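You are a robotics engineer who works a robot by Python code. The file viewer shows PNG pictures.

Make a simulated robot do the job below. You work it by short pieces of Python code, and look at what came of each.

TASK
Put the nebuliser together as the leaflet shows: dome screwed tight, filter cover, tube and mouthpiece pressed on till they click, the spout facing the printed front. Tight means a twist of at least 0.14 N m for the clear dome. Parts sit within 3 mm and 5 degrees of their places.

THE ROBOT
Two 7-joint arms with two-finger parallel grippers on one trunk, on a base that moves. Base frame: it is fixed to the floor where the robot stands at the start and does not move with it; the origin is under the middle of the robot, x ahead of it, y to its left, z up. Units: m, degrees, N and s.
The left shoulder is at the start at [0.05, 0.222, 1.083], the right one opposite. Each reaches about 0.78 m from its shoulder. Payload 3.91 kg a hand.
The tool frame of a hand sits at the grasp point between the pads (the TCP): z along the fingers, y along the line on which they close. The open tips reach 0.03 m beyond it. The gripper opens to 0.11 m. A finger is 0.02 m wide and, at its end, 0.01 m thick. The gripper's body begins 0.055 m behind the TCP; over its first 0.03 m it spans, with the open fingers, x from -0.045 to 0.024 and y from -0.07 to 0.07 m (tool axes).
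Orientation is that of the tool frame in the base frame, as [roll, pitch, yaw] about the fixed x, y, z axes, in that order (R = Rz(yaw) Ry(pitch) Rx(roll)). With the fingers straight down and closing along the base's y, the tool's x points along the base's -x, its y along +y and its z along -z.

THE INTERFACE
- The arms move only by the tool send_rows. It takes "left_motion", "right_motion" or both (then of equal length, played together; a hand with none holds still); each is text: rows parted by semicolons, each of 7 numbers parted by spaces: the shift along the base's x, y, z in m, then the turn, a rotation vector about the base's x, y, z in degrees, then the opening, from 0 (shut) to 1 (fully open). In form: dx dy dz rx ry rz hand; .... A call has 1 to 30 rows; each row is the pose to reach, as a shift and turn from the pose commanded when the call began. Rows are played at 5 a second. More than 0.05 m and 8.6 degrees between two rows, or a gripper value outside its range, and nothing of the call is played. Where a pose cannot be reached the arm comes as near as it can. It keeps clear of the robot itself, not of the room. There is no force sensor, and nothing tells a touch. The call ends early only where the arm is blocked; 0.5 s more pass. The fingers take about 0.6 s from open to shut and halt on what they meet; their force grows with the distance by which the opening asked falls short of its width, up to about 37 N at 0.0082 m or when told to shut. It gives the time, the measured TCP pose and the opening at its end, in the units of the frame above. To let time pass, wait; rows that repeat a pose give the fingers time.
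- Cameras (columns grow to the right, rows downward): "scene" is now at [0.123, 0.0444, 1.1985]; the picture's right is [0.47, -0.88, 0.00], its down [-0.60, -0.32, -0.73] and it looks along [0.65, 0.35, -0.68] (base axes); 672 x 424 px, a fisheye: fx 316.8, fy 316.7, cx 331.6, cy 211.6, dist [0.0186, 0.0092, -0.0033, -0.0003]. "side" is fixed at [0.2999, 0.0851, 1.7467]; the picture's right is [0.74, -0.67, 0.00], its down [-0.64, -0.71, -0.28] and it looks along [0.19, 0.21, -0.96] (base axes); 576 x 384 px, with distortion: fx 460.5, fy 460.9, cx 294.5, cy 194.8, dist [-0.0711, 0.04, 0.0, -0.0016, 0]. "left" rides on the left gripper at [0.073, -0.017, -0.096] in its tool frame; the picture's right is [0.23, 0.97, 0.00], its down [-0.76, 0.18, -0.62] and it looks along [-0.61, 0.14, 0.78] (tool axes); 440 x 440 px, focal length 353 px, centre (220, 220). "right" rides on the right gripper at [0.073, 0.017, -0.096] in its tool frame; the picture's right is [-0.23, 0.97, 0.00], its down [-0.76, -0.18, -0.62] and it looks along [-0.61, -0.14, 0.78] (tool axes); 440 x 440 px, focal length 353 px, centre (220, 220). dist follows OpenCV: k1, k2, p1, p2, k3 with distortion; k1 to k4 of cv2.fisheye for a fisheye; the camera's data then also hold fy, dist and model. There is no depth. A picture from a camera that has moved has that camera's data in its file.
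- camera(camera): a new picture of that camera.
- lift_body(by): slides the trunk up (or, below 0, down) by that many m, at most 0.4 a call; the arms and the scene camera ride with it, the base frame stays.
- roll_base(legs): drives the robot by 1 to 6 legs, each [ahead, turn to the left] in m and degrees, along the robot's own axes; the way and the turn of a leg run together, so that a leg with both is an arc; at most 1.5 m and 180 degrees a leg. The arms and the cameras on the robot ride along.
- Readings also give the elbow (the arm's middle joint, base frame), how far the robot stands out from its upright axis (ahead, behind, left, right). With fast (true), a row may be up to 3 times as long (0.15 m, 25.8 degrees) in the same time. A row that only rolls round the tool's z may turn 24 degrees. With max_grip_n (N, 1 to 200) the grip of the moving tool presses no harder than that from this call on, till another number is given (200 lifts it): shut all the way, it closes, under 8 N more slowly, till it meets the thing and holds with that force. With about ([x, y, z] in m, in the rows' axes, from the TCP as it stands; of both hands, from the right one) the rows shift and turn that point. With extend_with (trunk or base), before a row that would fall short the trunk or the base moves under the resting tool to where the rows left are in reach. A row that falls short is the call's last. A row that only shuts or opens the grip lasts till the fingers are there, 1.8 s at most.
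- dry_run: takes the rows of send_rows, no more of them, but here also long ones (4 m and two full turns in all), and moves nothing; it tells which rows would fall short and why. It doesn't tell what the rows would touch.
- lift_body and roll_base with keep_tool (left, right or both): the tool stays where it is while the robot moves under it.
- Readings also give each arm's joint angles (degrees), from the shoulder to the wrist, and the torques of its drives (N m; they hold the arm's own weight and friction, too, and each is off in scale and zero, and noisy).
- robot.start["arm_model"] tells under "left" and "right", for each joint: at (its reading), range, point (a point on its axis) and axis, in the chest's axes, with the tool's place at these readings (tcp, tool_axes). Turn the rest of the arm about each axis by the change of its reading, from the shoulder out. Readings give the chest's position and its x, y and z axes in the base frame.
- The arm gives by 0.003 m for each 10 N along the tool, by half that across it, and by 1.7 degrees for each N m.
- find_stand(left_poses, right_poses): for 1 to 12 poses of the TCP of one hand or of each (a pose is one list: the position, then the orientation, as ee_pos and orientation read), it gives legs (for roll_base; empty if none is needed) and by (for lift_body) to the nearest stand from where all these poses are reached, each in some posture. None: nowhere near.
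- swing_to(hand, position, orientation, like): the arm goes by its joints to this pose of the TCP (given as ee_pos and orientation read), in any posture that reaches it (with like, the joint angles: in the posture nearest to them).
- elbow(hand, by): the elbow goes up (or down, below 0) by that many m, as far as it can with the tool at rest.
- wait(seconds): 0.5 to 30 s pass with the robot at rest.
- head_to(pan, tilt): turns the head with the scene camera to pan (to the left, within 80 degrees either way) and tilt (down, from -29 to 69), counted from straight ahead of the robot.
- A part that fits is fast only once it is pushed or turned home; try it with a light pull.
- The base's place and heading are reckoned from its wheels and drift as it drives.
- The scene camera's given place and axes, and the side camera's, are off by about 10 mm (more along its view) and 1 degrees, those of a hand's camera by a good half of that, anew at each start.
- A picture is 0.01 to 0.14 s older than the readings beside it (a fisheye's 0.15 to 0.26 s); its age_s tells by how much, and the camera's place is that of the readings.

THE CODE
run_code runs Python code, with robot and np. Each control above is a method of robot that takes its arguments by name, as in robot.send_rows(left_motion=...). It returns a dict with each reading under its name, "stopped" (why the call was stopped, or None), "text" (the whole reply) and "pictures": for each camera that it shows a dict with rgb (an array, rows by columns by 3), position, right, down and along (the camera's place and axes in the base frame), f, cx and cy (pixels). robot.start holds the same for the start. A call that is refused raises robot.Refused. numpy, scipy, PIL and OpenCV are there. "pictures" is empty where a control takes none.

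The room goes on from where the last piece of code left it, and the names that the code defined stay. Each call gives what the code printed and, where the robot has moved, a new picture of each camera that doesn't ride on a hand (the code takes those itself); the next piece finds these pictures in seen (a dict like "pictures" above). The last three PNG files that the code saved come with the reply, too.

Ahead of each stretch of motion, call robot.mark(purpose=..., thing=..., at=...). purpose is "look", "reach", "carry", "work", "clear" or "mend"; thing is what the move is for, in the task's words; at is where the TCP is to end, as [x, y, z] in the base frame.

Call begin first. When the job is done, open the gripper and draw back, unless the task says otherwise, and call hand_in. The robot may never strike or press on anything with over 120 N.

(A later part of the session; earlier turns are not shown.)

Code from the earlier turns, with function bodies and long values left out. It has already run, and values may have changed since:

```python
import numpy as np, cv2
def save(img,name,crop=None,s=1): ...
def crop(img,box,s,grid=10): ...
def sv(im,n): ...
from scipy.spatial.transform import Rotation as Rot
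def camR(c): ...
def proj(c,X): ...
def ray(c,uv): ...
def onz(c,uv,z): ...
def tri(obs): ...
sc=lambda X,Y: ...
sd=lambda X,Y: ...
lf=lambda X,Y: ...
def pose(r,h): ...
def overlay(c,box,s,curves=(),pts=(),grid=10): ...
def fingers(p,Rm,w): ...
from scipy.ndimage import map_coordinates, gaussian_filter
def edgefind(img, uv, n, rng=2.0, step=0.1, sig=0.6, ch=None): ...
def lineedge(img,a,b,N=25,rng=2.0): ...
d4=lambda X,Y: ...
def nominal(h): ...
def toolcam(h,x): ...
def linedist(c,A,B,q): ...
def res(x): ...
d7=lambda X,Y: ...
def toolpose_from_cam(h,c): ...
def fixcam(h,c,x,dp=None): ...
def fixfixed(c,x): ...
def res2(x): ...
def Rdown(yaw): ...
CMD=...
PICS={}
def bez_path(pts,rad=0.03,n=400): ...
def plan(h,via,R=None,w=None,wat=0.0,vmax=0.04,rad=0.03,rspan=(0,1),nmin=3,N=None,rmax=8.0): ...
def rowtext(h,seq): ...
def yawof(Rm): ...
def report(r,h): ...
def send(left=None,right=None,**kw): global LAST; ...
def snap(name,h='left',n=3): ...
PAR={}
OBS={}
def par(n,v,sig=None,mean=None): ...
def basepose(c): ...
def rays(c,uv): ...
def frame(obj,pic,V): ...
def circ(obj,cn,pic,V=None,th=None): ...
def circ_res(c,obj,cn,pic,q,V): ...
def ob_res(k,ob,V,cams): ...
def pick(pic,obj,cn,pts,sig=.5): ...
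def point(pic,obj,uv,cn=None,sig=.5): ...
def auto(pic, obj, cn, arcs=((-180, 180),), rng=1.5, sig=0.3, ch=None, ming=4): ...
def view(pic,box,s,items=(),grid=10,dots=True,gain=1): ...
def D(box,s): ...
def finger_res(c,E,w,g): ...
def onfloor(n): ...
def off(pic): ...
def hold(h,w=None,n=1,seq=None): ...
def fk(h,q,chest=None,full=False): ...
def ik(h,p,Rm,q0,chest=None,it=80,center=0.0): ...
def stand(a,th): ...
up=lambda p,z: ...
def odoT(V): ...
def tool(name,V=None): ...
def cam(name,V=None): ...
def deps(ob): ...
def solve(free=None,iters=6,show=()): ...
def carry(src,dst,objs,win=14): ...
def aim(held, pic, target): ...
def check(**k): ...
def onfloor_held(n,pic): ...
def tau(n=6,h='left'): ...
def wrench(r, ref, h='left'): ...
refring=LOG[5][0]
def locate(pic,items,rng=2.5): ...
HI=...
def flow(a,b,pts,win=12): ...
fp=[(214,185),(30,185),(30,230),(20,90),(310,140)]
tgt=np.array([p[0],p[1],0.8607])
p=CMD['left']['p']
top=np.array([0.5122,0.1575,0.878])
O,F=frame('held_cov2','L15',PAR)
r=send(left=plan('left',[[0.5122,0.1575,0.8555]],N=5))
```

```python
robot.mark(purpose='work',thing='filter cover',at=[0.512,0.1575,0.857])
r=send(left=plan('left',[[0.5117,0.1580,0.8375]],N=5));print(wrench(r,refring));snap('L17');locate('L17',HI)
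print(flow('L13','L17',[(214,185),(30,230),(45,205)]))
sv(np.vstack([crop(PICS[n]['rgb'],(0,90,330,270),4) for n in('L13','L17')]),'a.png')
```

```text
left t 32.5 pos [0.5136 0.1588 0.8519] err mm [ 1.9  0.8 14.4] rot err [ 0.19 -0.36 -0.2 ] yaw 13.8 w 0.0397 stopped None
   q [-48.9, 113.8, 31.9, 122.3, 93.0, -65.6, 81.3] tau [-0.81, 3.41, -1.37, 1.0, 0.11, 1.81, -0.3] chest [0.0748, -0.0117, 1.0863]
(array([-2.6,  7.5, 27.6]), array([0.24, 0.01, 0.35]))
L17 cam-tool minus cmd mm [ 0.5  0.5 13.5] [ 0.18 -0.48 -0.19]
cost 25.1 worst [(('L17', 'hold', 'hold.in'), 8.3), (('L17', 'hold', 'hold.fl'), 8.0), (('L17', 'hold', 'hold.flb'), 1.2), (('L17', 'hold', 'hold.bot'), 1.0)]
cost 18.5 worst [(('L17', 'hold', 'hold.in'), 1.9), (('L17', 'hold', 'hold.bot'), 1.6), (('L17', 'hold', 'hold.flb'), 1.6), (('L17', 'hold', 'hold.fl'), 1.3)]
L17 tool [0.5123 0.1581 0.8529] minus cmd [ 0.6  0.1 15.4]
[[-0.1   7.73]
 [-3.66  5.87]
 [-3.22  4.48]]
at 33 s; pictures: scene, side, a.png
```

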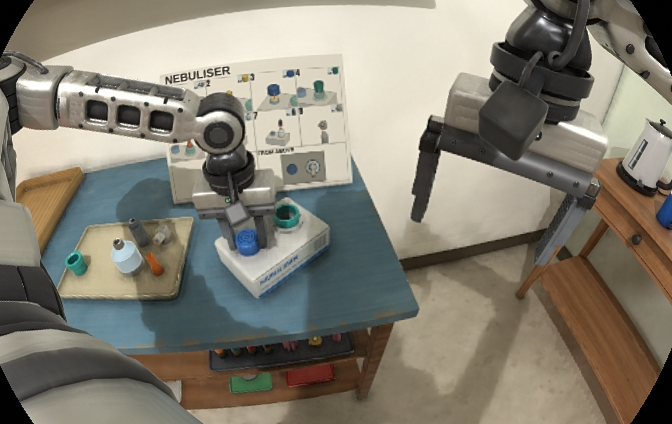

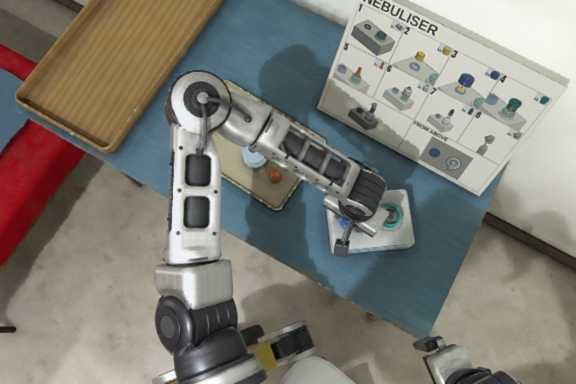

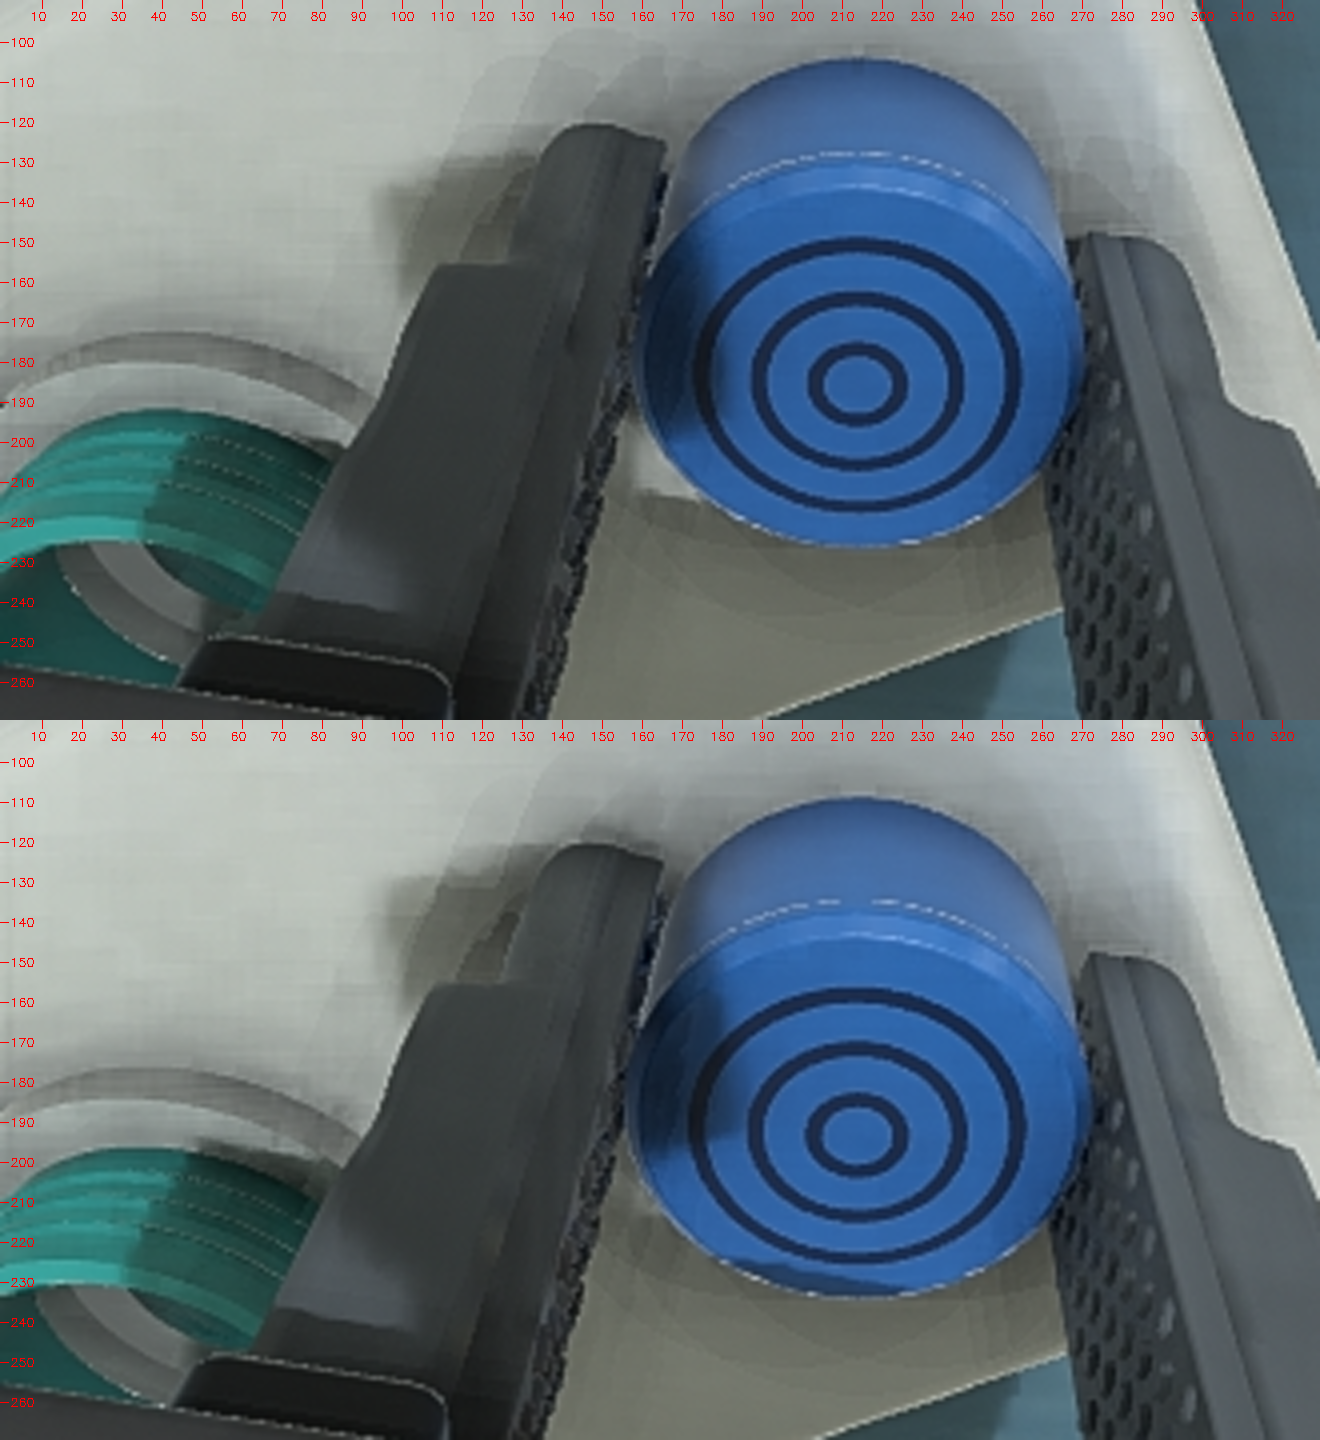

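```python
robot.mark(purpose='work',thing='filter cover',at=[0.512,0.1575,0.858])
r=send(left=plan('left',[[0.5120,0.1577,0.8585]],N=6),max_grip_n=4);print(wrench(r,refring));snap('L18');locate('L18',HI)
print(flow('L13','L18',[(214,185),(30,230),(45,205)]),flow('L17','L18',[(214,190),(30,230),(45,205)]))
sv(np.vstack([crop(PICS[n]['rgb'],(0,90,330,270),4) for n in('L17','L18')]),'a.png')
```

```text
left t 34.0 pos [0.514  0.1567 0.8585] err mm [ 2. -1.  0.] rot err [ 0.07  0.12 -0.2 ] yaw 13.8 w 0.0401 stopped None
   q [-47.3, 113.6, 32.0, 122.6, 94.4, -66.9, 80.9] tau [6.35, 6.18, 3.06, -0.19, 0.13, 0.14, 0.09] chest [0.0769, -0.0143, 1.0856]
(array([ 0.2,  0.1, -0.1]), array([ 0.07,  0.  , -0.01]))
L18 cam-tool minus cmd mm [ 0.   0.3 -0.5] [ 0.14  0.04 -0.25]
cost 19.7 worst [(('L18', 'hold', 'hold.flb'), 4.8), (('L18', 'hold', 'hold.fl'), 3.6), (('L18', 'hold', 'hold.in'), 1.9), (('L18', 'hold', 'hold.bot'), 1.2)]
cost 9.5 worst [(('L18', 'hold', 'hold.fl'), 1.8), (('L18', 'hold', 'hold.in'), 1.5), (('L18', 'hold', 'hold.bot'), 1.1), (('L18', 'hold', 'hold.flb'), 0.9)]
L18 tool [0.5126 0.1571 0.8591] minus cmd [ 0.6 -0.6  0.6]
[[-0.1   7.26]
 [ 1.06 -3.52]
 [ 2.25 -2.64]] [[ 0.01 -0.57]
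 [ 4.55 -9.35]
 [ 8.19 -6.73]]
at 34 s; pictures: scene, side, a.png
```

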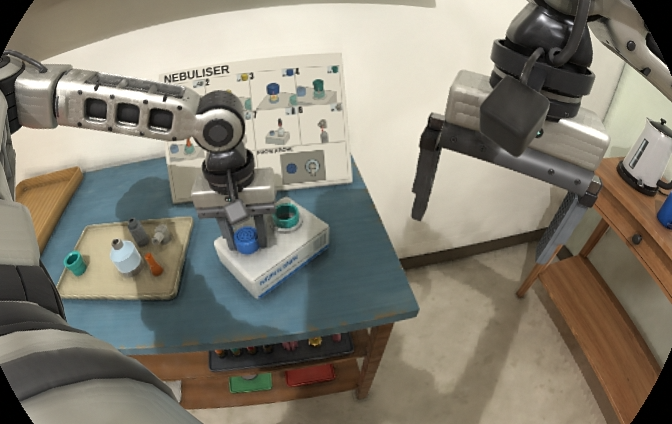

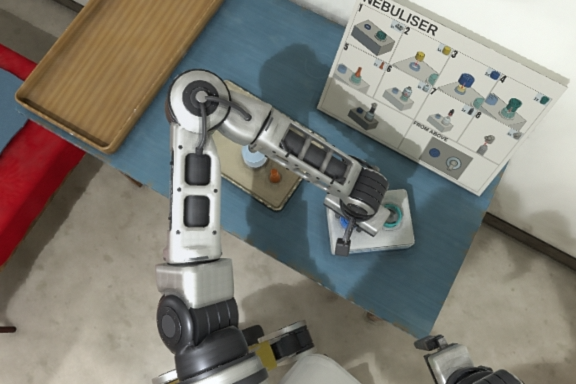

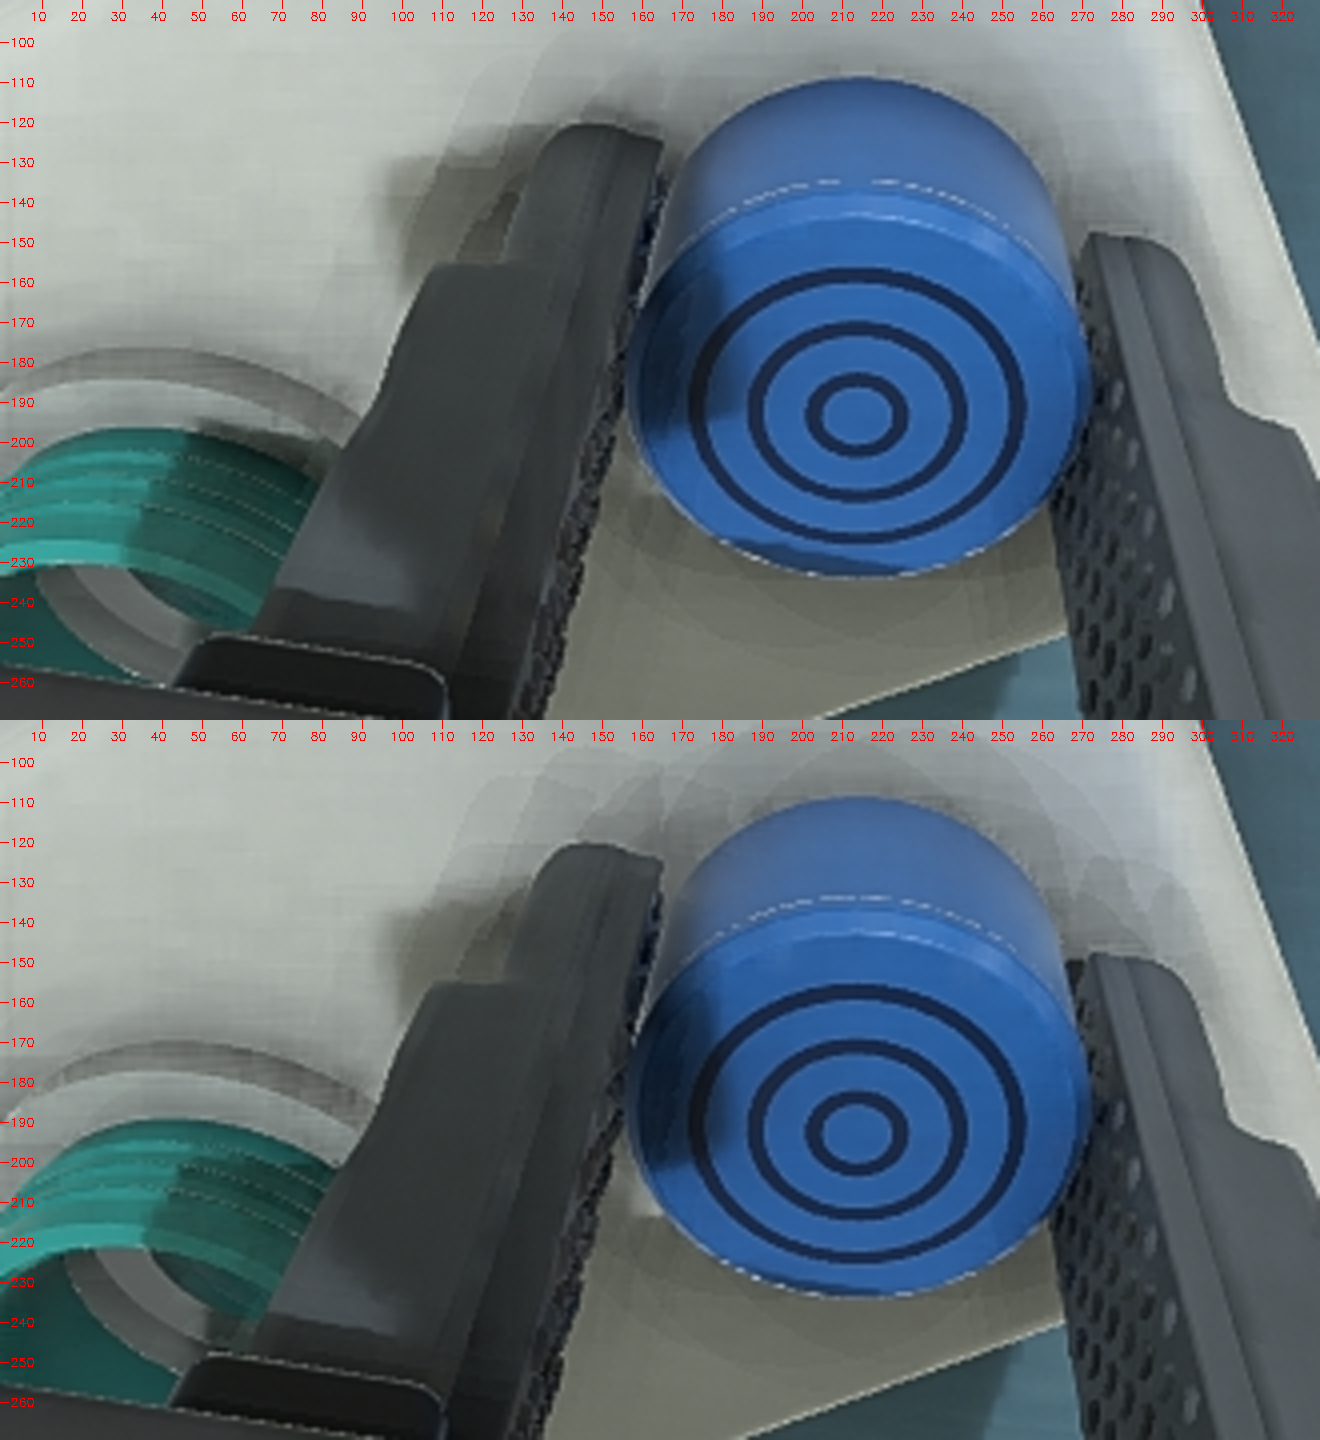

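```python
sv(np.hstack([crop(PICS[n]['rgb'],(0,0,440,300),2,20) for n in('L13','L16')]),'a.png')
def gray(n): return gaussian_filter(cv2.cvtColor(PICS[n]['rgb'],cv2.COLOR_RGB2GRAY).astype(float),.6)
sv(np.vstack([np.hstack([crop(np.clip((PICS[n]['rgb'].astype(float)-60)*1.9,0,255).astype(np.uint8),(110,80,310,170),4) for n in row]) for row in(('L11','L12'),('L13','L14'),('L16','L17'),('L18','L7'))]),'b.png')
```

```text
at 34 s; pictures: a.png, b.png
```

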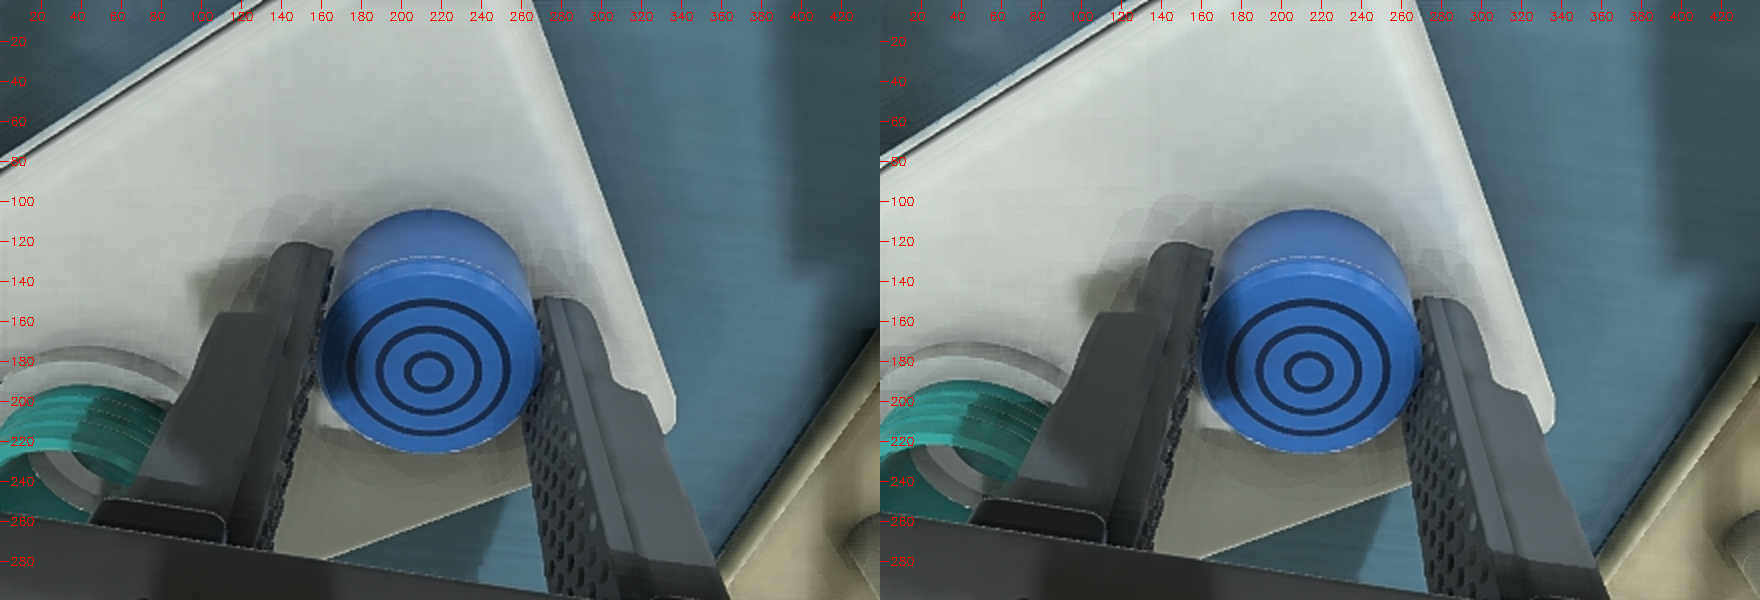

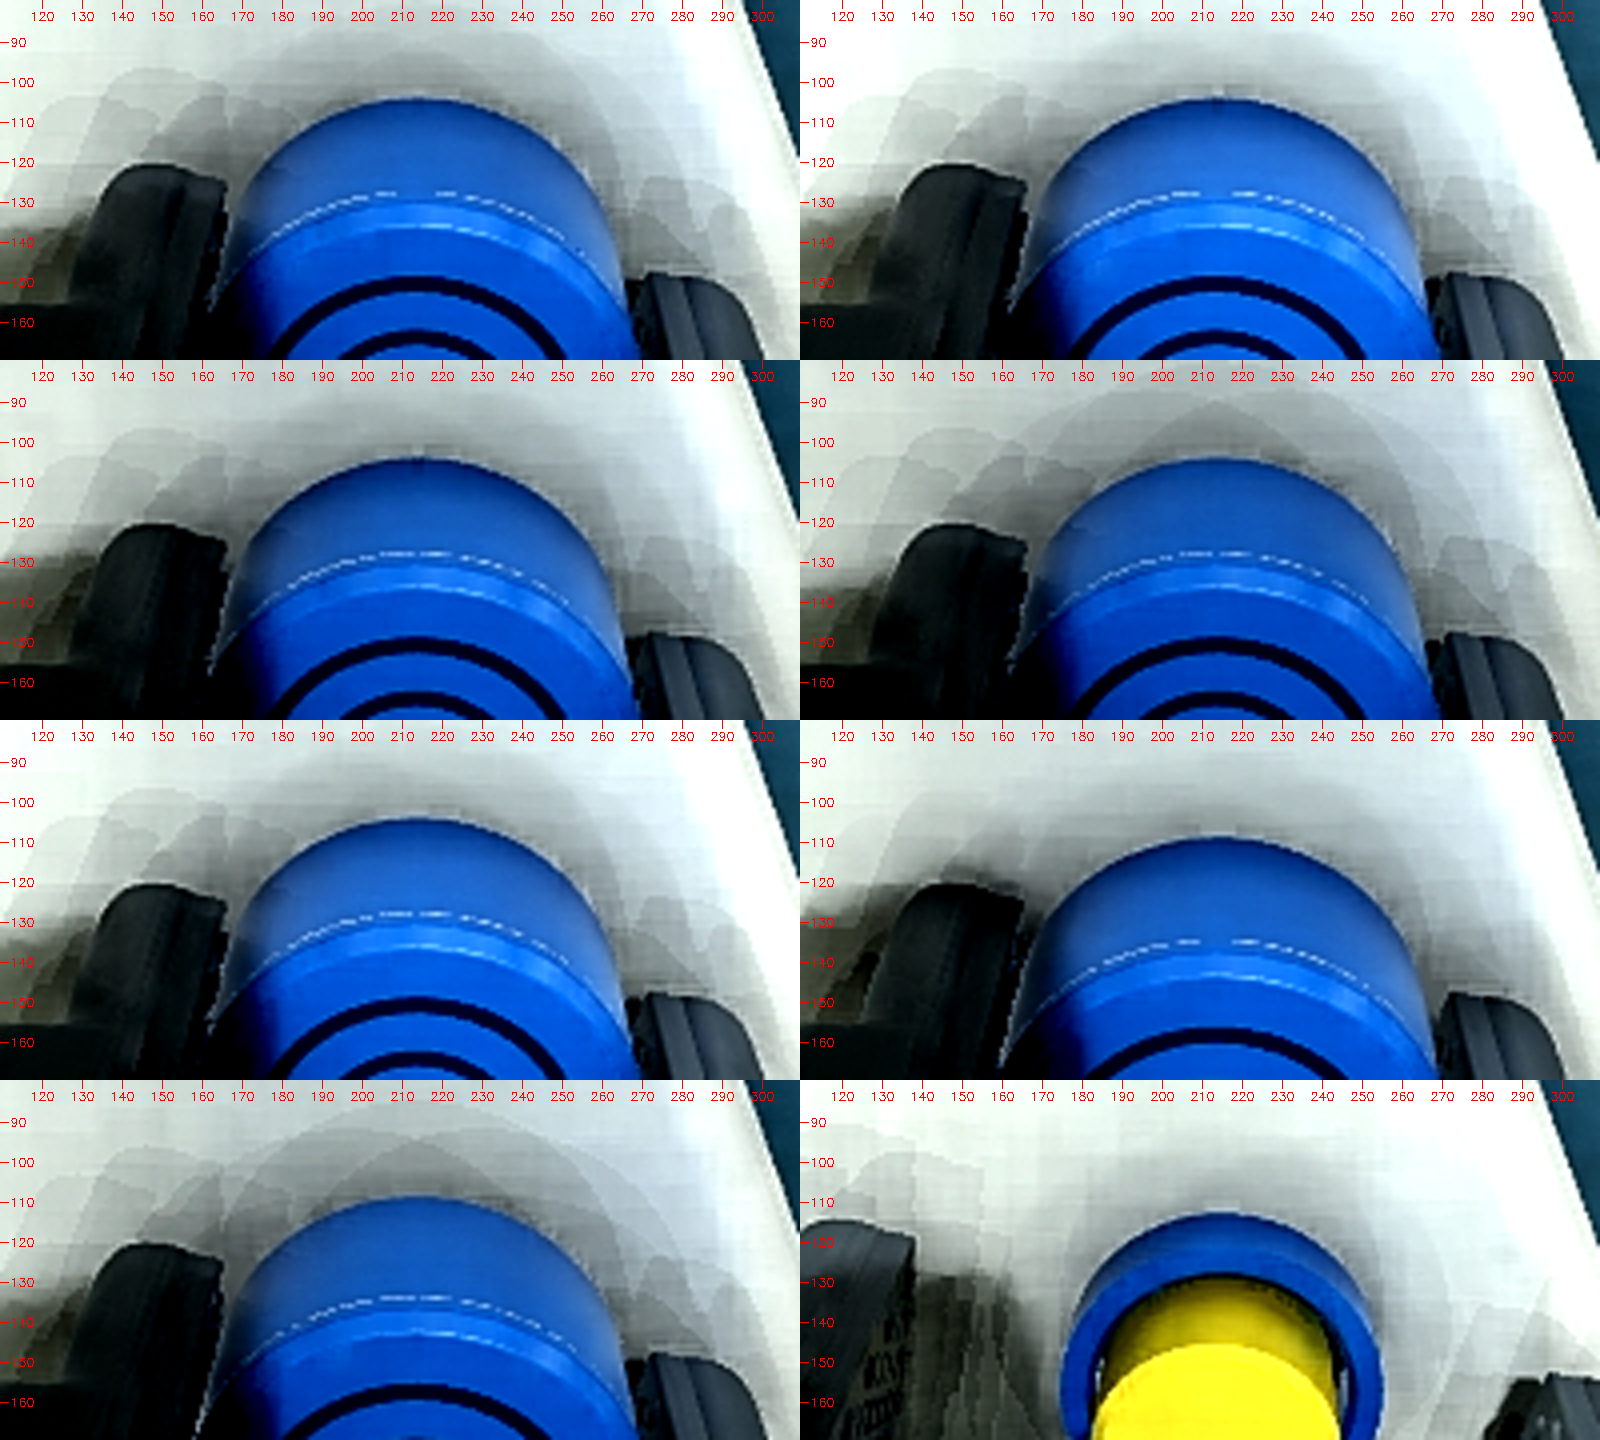

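```python
c13=cam('L13')
lines={'left':((268,5),(334,188),.819),'far':((165,278),(262,243),.8205),'front':((3,80),(125,3),.819),'tray':((365,268),(435,170),.772)}
for k,(a,b,z) in lines.items():
    A,B=onz(c13,a,z),onz(c13,b,z);par('ln_'+k,np.r_[A[:2],B[:2]]);LZ=globals().setdefault('LZ',{});LZ[k]=z
def addline(pic,k,rng=2.5,seg=(0,1)):
    v=PAR['ln_'+k];A=np.r_[v[:2],LZ[k]];B=np.r_[v[2:],LZ[k]];a,b=proj(cam(pic),[A+(B-A)*seg[0],A+(B-A)*seg[1]])
    ch={'left':None,'far':None,'front':None,'tray':None}[k]
    q,s=lineedge(PICS[pic]['rgb'],a,b,rng=rng);q=q[(q.min(1)>1)&(q.max(1)<438)]
    OBS[(pic,'ln',k)]=dict(kind='fn',pic=pic,deps=['ln_'+k],q=q,fn=lambda c,V,q=q,k=k:linedist(c,np.r_[V['ln_'+k][:2],LZ[k]],np.r_[V['ln_'+k][2:],LZ[k]],q)/.12*np.sqrt(2/len(q)))
    return round(s,2)
pp=['L11','L12','L13','L14','L16','L17','L18']
for k in lines: print(k,addline('L13',k))
solve(free=['ln_'+k for k in lines])
for rng in(2.5,1.2):
    for p_ in pp: print(p_,[addline(p_,k,rng,(.05,.95)) for k in('left','far','front')])
    OBS.pop(('L13','ln','tray'),None)
    solve(free=['pose_'+p_ for p_ in pp]+['ln_'+k for k in lines])
for p_ in pp:
    t_,R_=tool(p_);print(p_,np.round(t_*1e3,2),'cover bottom',np.round(frame('held_cov2',p_,PAR)[0]*1e3,2),'cmd',np.round(PICS[p_]['cmd']['p']*1e3,1),np.round(np.degrees(Rot.from_matrix(R_@Rdown(14).T).as_rotvec()),2))
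sv(np.hstack([view(n,(0,0,440,300),2,grid=20) for n in('L13','L16')]),'a.png')
```

```text
left 0.09
far 0.08
front 0.07
tray 0.31
cost 11.2 worst [(('L13', 'ln', 'tray'), 3.1), (('L13', 'ln', 'left'), 1.0), (('L13', 'ln', 'far'), 1.0), (('L13', 'ln', 'front'), 0.8)]
L11 [np.float64(0.1), np.float64(0.1), np.float64(0.07)]
L12 [np.float64(0.09), np.float64(0.11), np.float64(0.06)]
L13 [np.float64(0.08), np.float64(0.11), np.float64(0.09)]
L14 [np.float64(0.08), np.float64(0.13), np.float64(1.03)]
L16 [np.float64(0.09), np.float64(0.1), np.float64(1.13)]
L17 [np.float64(0.08), np.float64(0.14), np.float64(0.04)]
L18 [np.float64(0.08), np.float64(0.1), np.float64(0.06)]
cost 212.0 worst [(('L16', 'ln', 'front'), 23.6), (('L14', 'ln', 'front'), 23.1), (('L12', 'hold', 'hold.fl'), 2.6), (('L11', 'hold', 'hold.in'), 2.6)]
L11 [np.float64(0.1), np.float64(0.11), np.float64(0.08)]
L12 [np.float64(0.09), np.float64(0.11), np.float64(0.08)]
L13 [np.float64(0.09), np.float64(0.11), np.float64(0.06)]
L14 [np.float64(0.09), np.float64(0.12), np.float64(0.05)]
L16 [np.float64(0.08), np.float64(0.1), np.float64(0.07)]
L17 [np.float64(0.09), np.float64(0.11), np.float64(0.08)]
L18 [np.float64(0.08), np.float64(0.11), np.float64(0.06)]
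cost 170.1 worst [(('L12', 'hold', 'hold.fl'), 2.6), (('L11', 'hold', 'hold.in'), 2.6), (('L14', 'hold', 'hold.in'), 2.5), (('L17', 'hold', 'hold.in'), 2.3)]
L11 [513.05 157.98 859.64] cover bottom [513.12 158.02 824.79] cmd [513.4 157.6 858.8] [-0.14  0.3  -0.47]
L12 [512.36 157.65 857.25] cover bottom [512.56 157.77 822.39] cmd [513.4 157.6 850.8] [ 0.01  0.08 -0.48]
L13 [512.22 157.6  857.17] cover bottom [512.61 157.79 822.31] cmd [512.7 157.6 843.8] [ 0.12 -0.22 -0.42]
L14 [512.66 157.5  861.76] cover bottom [512.87 157.45 826.9 ] cmd [512.7 157.6 860.7] [-0.27  0.07 -0.04]
L16 [512.38 157.43 858.29] cover bottom [512.64 157.47 823.43] cmd [512.2 157.5 855.5] [-0.12 -0.02 -0.13]
L17 [512.26 157.66 852.74] cover bottom [512.75 157.84 817.88] cmd [511.7 158.  837.5] [ 0.1  -0.4   0.01]
L18 [512.53 157.1  859.1 ] cover bottom [512.71 157.25 824.24] cmd [512.  157.7 858.5] [ 0.05  0.11 -0.19]
at 34 s; pictures: a.png
```

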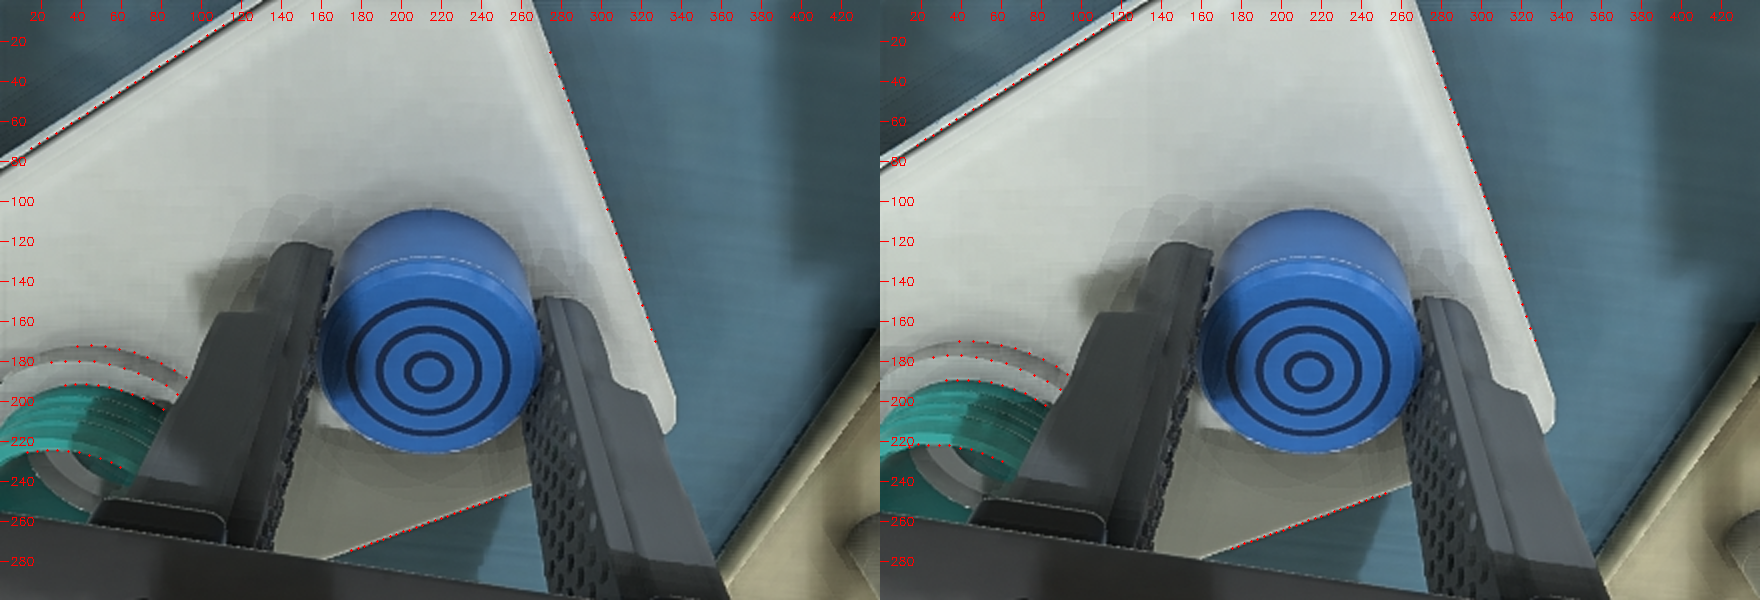

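```python
def fine(pic,held=None):
    locate(pic,HI)
    for rng in(2.0,1.0):
        [addline(pic,k,rng,(.05,.95)) for k in('left','far')];addline(pic,'front',1.0,(.05,.95)) if rng==1.0 else None
        solve(free=['pose_'+pic])
    print('FINE',pic,np.round(tool(pic)[0]*1e3,2),'minus cmd',np.round(off(pic)*1e3,2))
robot.mark(purpose='mend',thing='filter cover',at=[0.512,0.1578,0.872])
r=send(left=plan('left',[[0.5120,0.1578,0.8725]],N=3),max_grip_n=35)
robot.mark(purpose='work',thing='filter cover',at=[0.512,0.1578,0.853])
r=send(left=plan('left',[[0.5120,0.1578,0.8415]],N=7));print(wrench(r,refring));snap('L19');fine('L19')
print(flow('L17','L19',[(214,190)]))
z0=tool('L19')[0][2]-0.00085
r=send(left=plan('left',[[0.5120,0.1578,z0+0.0011]],N=4));print(wrench(r,refring));snap('L20');fine('L20')
print(flow('L19','L20',[(214,190),(30,230)]))
sv(np.hstack([crop(np.clip((PICS[n]['rgb'].astype(float)-60)*1.9,0,255).astype(np.uint8),(110,80,310,250),4) for n in ('L19','L20')]),'b.png')
```

```text
left t 34.9 pos [0.5125 0.158  0.8727] err mm [0.5 0.2 0.2] rot err [ 0.1   0.02 -0.2 ] yaw 13.8 w 0.0393 stopped None
   q [-44.7, 112.8, 32.3, 122.9, 96.0, -69.3, 80.1] tau [6.34, 7.86, 3.25, -0.3, 0.1, 0.03, 0.1] chest [0.0768, -0.0143, 1.0856]
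left t 36.5 pos [0.5125 0.158  0.8513] err mm [0.5 0.2 9.8] rot err [ 0.12 -0.07 -0.2 ] yaw 13.8 w 0.0393 stopped None
   q [-48.5, 113.8, 32.0, 122.3, 93.6, -66.1, 81.0] tau [0.85, 5.82, -0.61, 0.84, 0.1, 1.34, 0.2] chest [0.0746, -0.0142, 1.0834]
(array([-1.5,  6.3, 21.6]), array([-0.03,  0.17, -0.1 ]))
L19 cam-tool minus cmd mm [0.2 0.7 9.3] [ 0.18 -0.17 -0.15]
cost 26.5 worst [(('L19', 'hold', 'hold.in'), 17.4), (('L19', 'hold', 'hold.fl'), 8.3), (('L19', 'hold', 'hold.bot'), 1.5), (('L19', 'hold', 'hold.flb'), 1.4)]
cost 17.4 worst [(('L19', 'hold', 'hold.in'), 2.1), (('L19', 'hold', 'hold.fl'), 1.5), (('L19', 'hold', 'hold.flb'), 1.5), (('L19', 'hold', 'hold.bot'), 1.3)]
L19 tool [0.5123 0.1577 0.8526] minus cmd [ 0.3 -0.1 11.1]
cost 21.9 worst [(('L19', 'hold', 'hold.in'), 2.1), (('L19', 'hold', 'hold.fl'), 1.6), (('L19', 'hold', 'hold.flb'), 1.5), (('L19', 'ln', 'far'), 1.5)]
cost 22.4 worst [(('L19', 'hold', 'hold.in'), 2.0), (('L19', 'hold', 'hold.fl'), 1.7), (('L19', 'hold', 'hold.flb'), 1.5), (('L19', 'ln', 'far'), 1.5)]
FINE L19 [512.24 157.64 852.71] minus cmd [ 0.24 -0.16 11.21]
[[ 0.06 -0.45]]
left t 37.5 pos [0.5125 0.158  0.8513] err mm [ 0.5  0.2 -1.7] rot err [ 0.19  0.05 -0.2 ] yaw 13.8 w 0.0393 stopped None
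   q [-48.0, 113.7, 31.8, 122.6, 93.7, -66.4, 81.2] tau [5.99, 7.18, 3.16, -0.32, 0.14, 0.49, 0.03] chest [0.0768, -0.0129, 1.0841]
(array([-0.8,  2. ,  1.6]), array([ 0.03, -0.07,  0.04]))
L20 cam-tool minus cmd mm [-0.2 -0.2 -1.2] [ 0.22 -0.05 -0.2 ]
cost 22.1 worst [(('L20', 'hold', 'hold.in'), 13.4), (('L20', 'hold', 'hold.fl'), 7.8), (('L20', 'hold', 'hold.bot'), 1.8), (('L20', 'hold', 'hold.flb'), 1.0)]
cost 11.3 worst [(('L20', 'hold', 'hold.in'), 2.0), (('L20', 'hold', 'hold.fl'), 1.2), (('L20', 'hold', 'hold.flb'), 1.2), (('L20', 'hold', 'hold.bot'), 0.9)]
L20 tool [0.5122 0.1577 0.8528] minus cmd [ 0.2 -0.1 -0.1]
cost 15.7 worst [(('L20', 'hold', 'hold.in'), 2.1), (('L20', 'ln', 'far'), 1.4), (('L20', 'hold', 'hold.flb'), 1.4), (('L20', 'ln', 'left'), 1.3)]
cost 16.9 worst [(('L20', 'hold', 'hold.in'), 2.1), (('L20', 'ln', 'far'), 1.6), (('L20', 'hold', 'hold.flb'), 1.4), (('L20', 'hold', 'hold.fl'), 1.3)]
FINE L20 [512.3  157.63 852.73] minus cmd [ 0.3  -0.17 -0.22]
[[-0.03  0.06]
 [-0.38  0.18]]
at 38 s; pictures: scene, side, b.png
```

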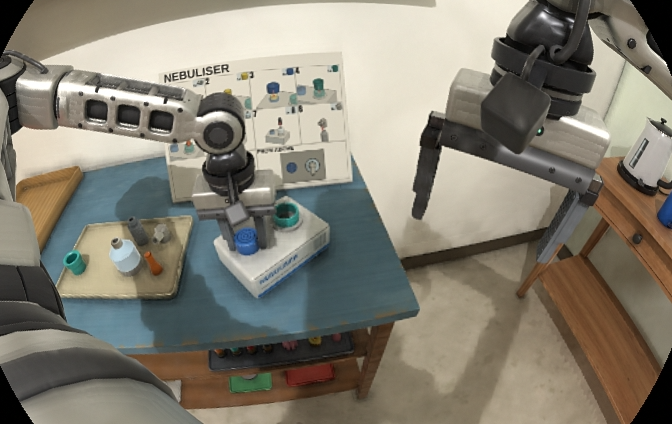

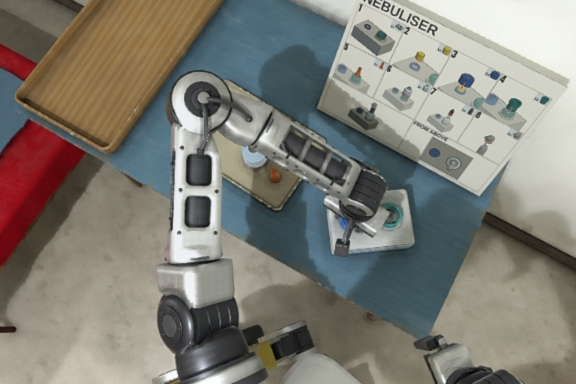

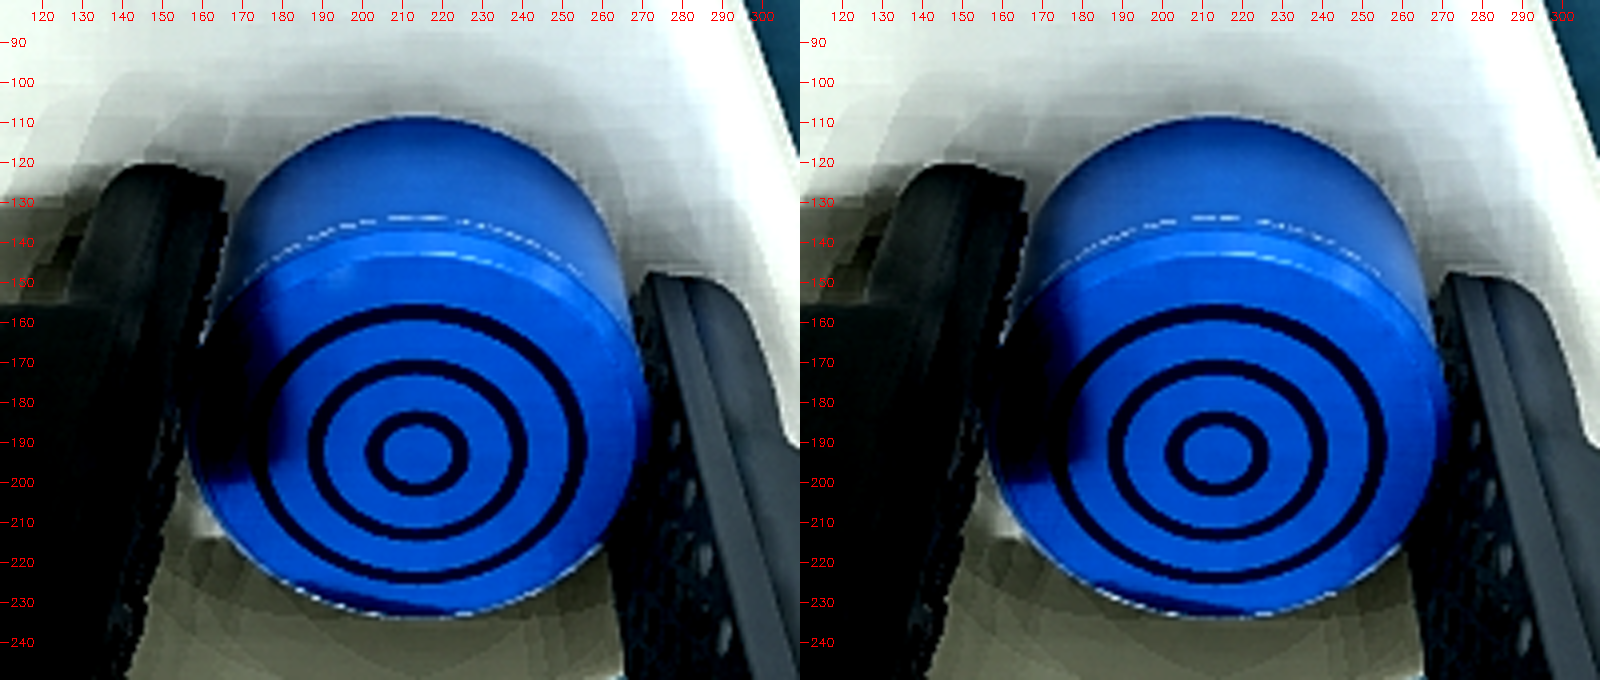

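```python
p=CMD['left']['p']
robot.mark(purpose='work',thing='filter cover',at=list(p))
r=send(left=plan('left',[p+[0,0,0.001]],N=2));print(wrench(r,refring));snap('L21');fine('L21')
print(flow('L20','L21',[(214,190),(30,230)]))
```

```text
left t 38.0 pos [0.5126 0.158  0.8513] err mm [ 0.6  0.2 -2.7] rot err [ 0.19  0.05 -0.2 ] yaw 13.8 w 0.0393 stopped None
   q [-48.0, 113.8, 31.8, 122.6, 93.7, -66.3, 81.2] tau [6.67, 7.82, 3.62, -0.14, 0.09, 0.48, 0.1] chest [0.0769, -0.0128, 1.0844]
(array([-0.6,  2.3, -0.3]), array([-0.05,  0.02, -0.01]))
L21 cam-tool minus cmd mm [-0.2 -0.2 -2.2] [ 0.21 -0.03 -0.17]
cost 24.9 worst [(('L21', 'hold', 'hold.in'), 15.4), (('L21', 'hold', 'hold.fl'), 7.6), (('L21', 'hold', 'hold.bot'), 1.8), (('L21', 'hold', 'hold.flb'), 1.2)]
cost 13.9 worst [(('L21', 'hold', 'hold.in'), 2.0), (('L21', 'hold', 'hold.fl'), 1.3), (('L21', 'hold', 'hold.flb'), 1.2), (('L21', 'hold', 'hold.bot'), 0.8)]
L21 tool [0.512  0.1578 0.853 ] minus cmd [ 0.  -0.  -0.9]
cost 18.8 worst [(('L21', 'hold', 'hold.in'), 2.6), (('L21', 'hold', 'hold.flb'), 1.6), (('L21', 'hold', 'hold.fl'), 1.5), (('L21', 'ln', 'far'), 1.5)]
cost 19.8 worst [(('L21', 'hold', 'hold.in'), 2.6), (('L21', 'hold', 'hold.flb'), 1.6), (('L21', 'hold', 'hold.fl'), 1.6), (('L21', 'ln', 'far'), 1.5)]
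FINE L21 [512.34 157.67 852.74] minus cmd [ 0.34 -0.13 -1.22]
[[ 0.01 -0.02]
 [-0.26 -0.13]]
at 38 s; pictures: scene, side
```

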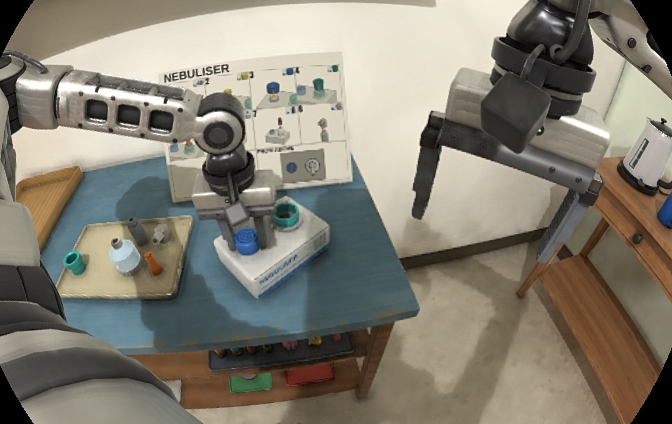

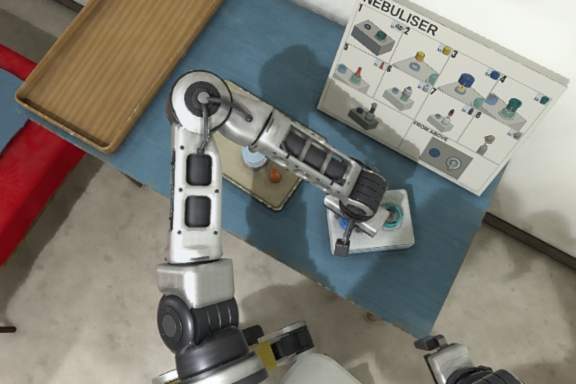

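```python
p=CMD['left']['p']
robot.mark(purpose='clear',thing='filter cover',at=list(p))
r=send(left=[(p-[0,0,0.001],CMD['left']['R'],0.062/0.11)],max_grip_n=12);snap('L22');print(wrench(r,refring));fine('L22')
cu=PAR['cup'];p=CMD['left']['p']
tgt=np.array([cu[0],cu[1],0.868])
seq=plan('left',[[p[0],p[1],0.915],[cu[0],cu[1],0.91],tgt],rad=[0.03,0.04]);check(left=seq)
robot.mark(purpose='reach',thing='green cup',at=[cu[0],cu[1],0.819])
r=send(left=seq);snap('L23')
sv(view('L22',(100,80,330,260),5,[]),'a.png')
sv(view('L23',(0,0,440,330),4,[('cup','cup.top'),('cup','cup.in'),('cup','cup.bot'),('cup','cup.fl'),('tube','tube.top'),('dome','dome.sh')],grid=20),'b.png')
```

```text
left t 38.6 pos [0.512  0.1571 0.8531] err mm [ 0.  -0.7  0.1] rot err [-0.32  0.03 -0.2 ] yaw 13.8 w 0.0619 stopped None
   q [-47.8, 113.4, 31.9, 122.6, 93.8, -66.2, 81.0] tau [6.03, 6.08, 2.89, -0.21, 0.17, 0.0, 0.01] chest [0.0769, -0.0131, 1.0845]
L22 cam-tool minus cmd mm [0.1 0.5 1. ] [-0.3  -0.09 -0.16]
(array([ 0.5, -0.6, -0.1]), array([ 0.09, -0.05,  0.06]))
few edges L22 hold hold.bot
few edges L22 hold hold.flb
cost 28.4 worst [(('L22', 'hold', 'hold.in'), 6.3), (('L22', 'hold', 'hold.fl'), 4.2)]
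few edges L22 hold hold.bot
few edges L22 hold hold.flb
cost 29.3 worst [(('L22', 'hold', 'hold.in'), 6.1), (('L22', 'hold', 'hold.fl'), 4.1)]
L22 tool [0.5127 0.1579 0.8528] minus cmd [ 0.7  0.1 -0.1]
cost 51.4 worst [(('L22', 'ln', 'left'), 9.7), (('L22', 'hold', 'hold.in'), 6.3), (('L22', 'hold', 'hold.fl'), 3.0), (('L22', 'ln', 'far'), 2.3)]
cost 47.2 worst [(('L22', 'hold', 'hold.in'), 6.3), (('L22', 'hold', 'hold.fl'), 2.9), (('L22', 'ln', 'far'), 1.6), (('L22', 'ln', 'left'), 1.2)]
FINE L22 [513.45 157.66 852.33] minus cmd [ 1.45 -0.14 -0.63]
left t 42.0 pos [0.4326 0.5406 0.8675] err mm [ 1.1  0.1 -0.5] rot err [-0.32  0.03 -0.2 ] yaw 13.8 w 0.0619 stopped None
   q [-51.8, 53.0, 75.3, 93.1, 68.4, -107.4, -0.3] tau [-0.53, 10.26, 3.46, 1.44, 0.03, 0.07, 0.17] chest [0.0769, -0.013, 1.0838]
L23 cam-tool minus cmd mm [ 0.3 -0.9 -1.9] [-0.23 -0.08 -0.17]
at 42 s; pictures: scene, side, a.png, b.png
```

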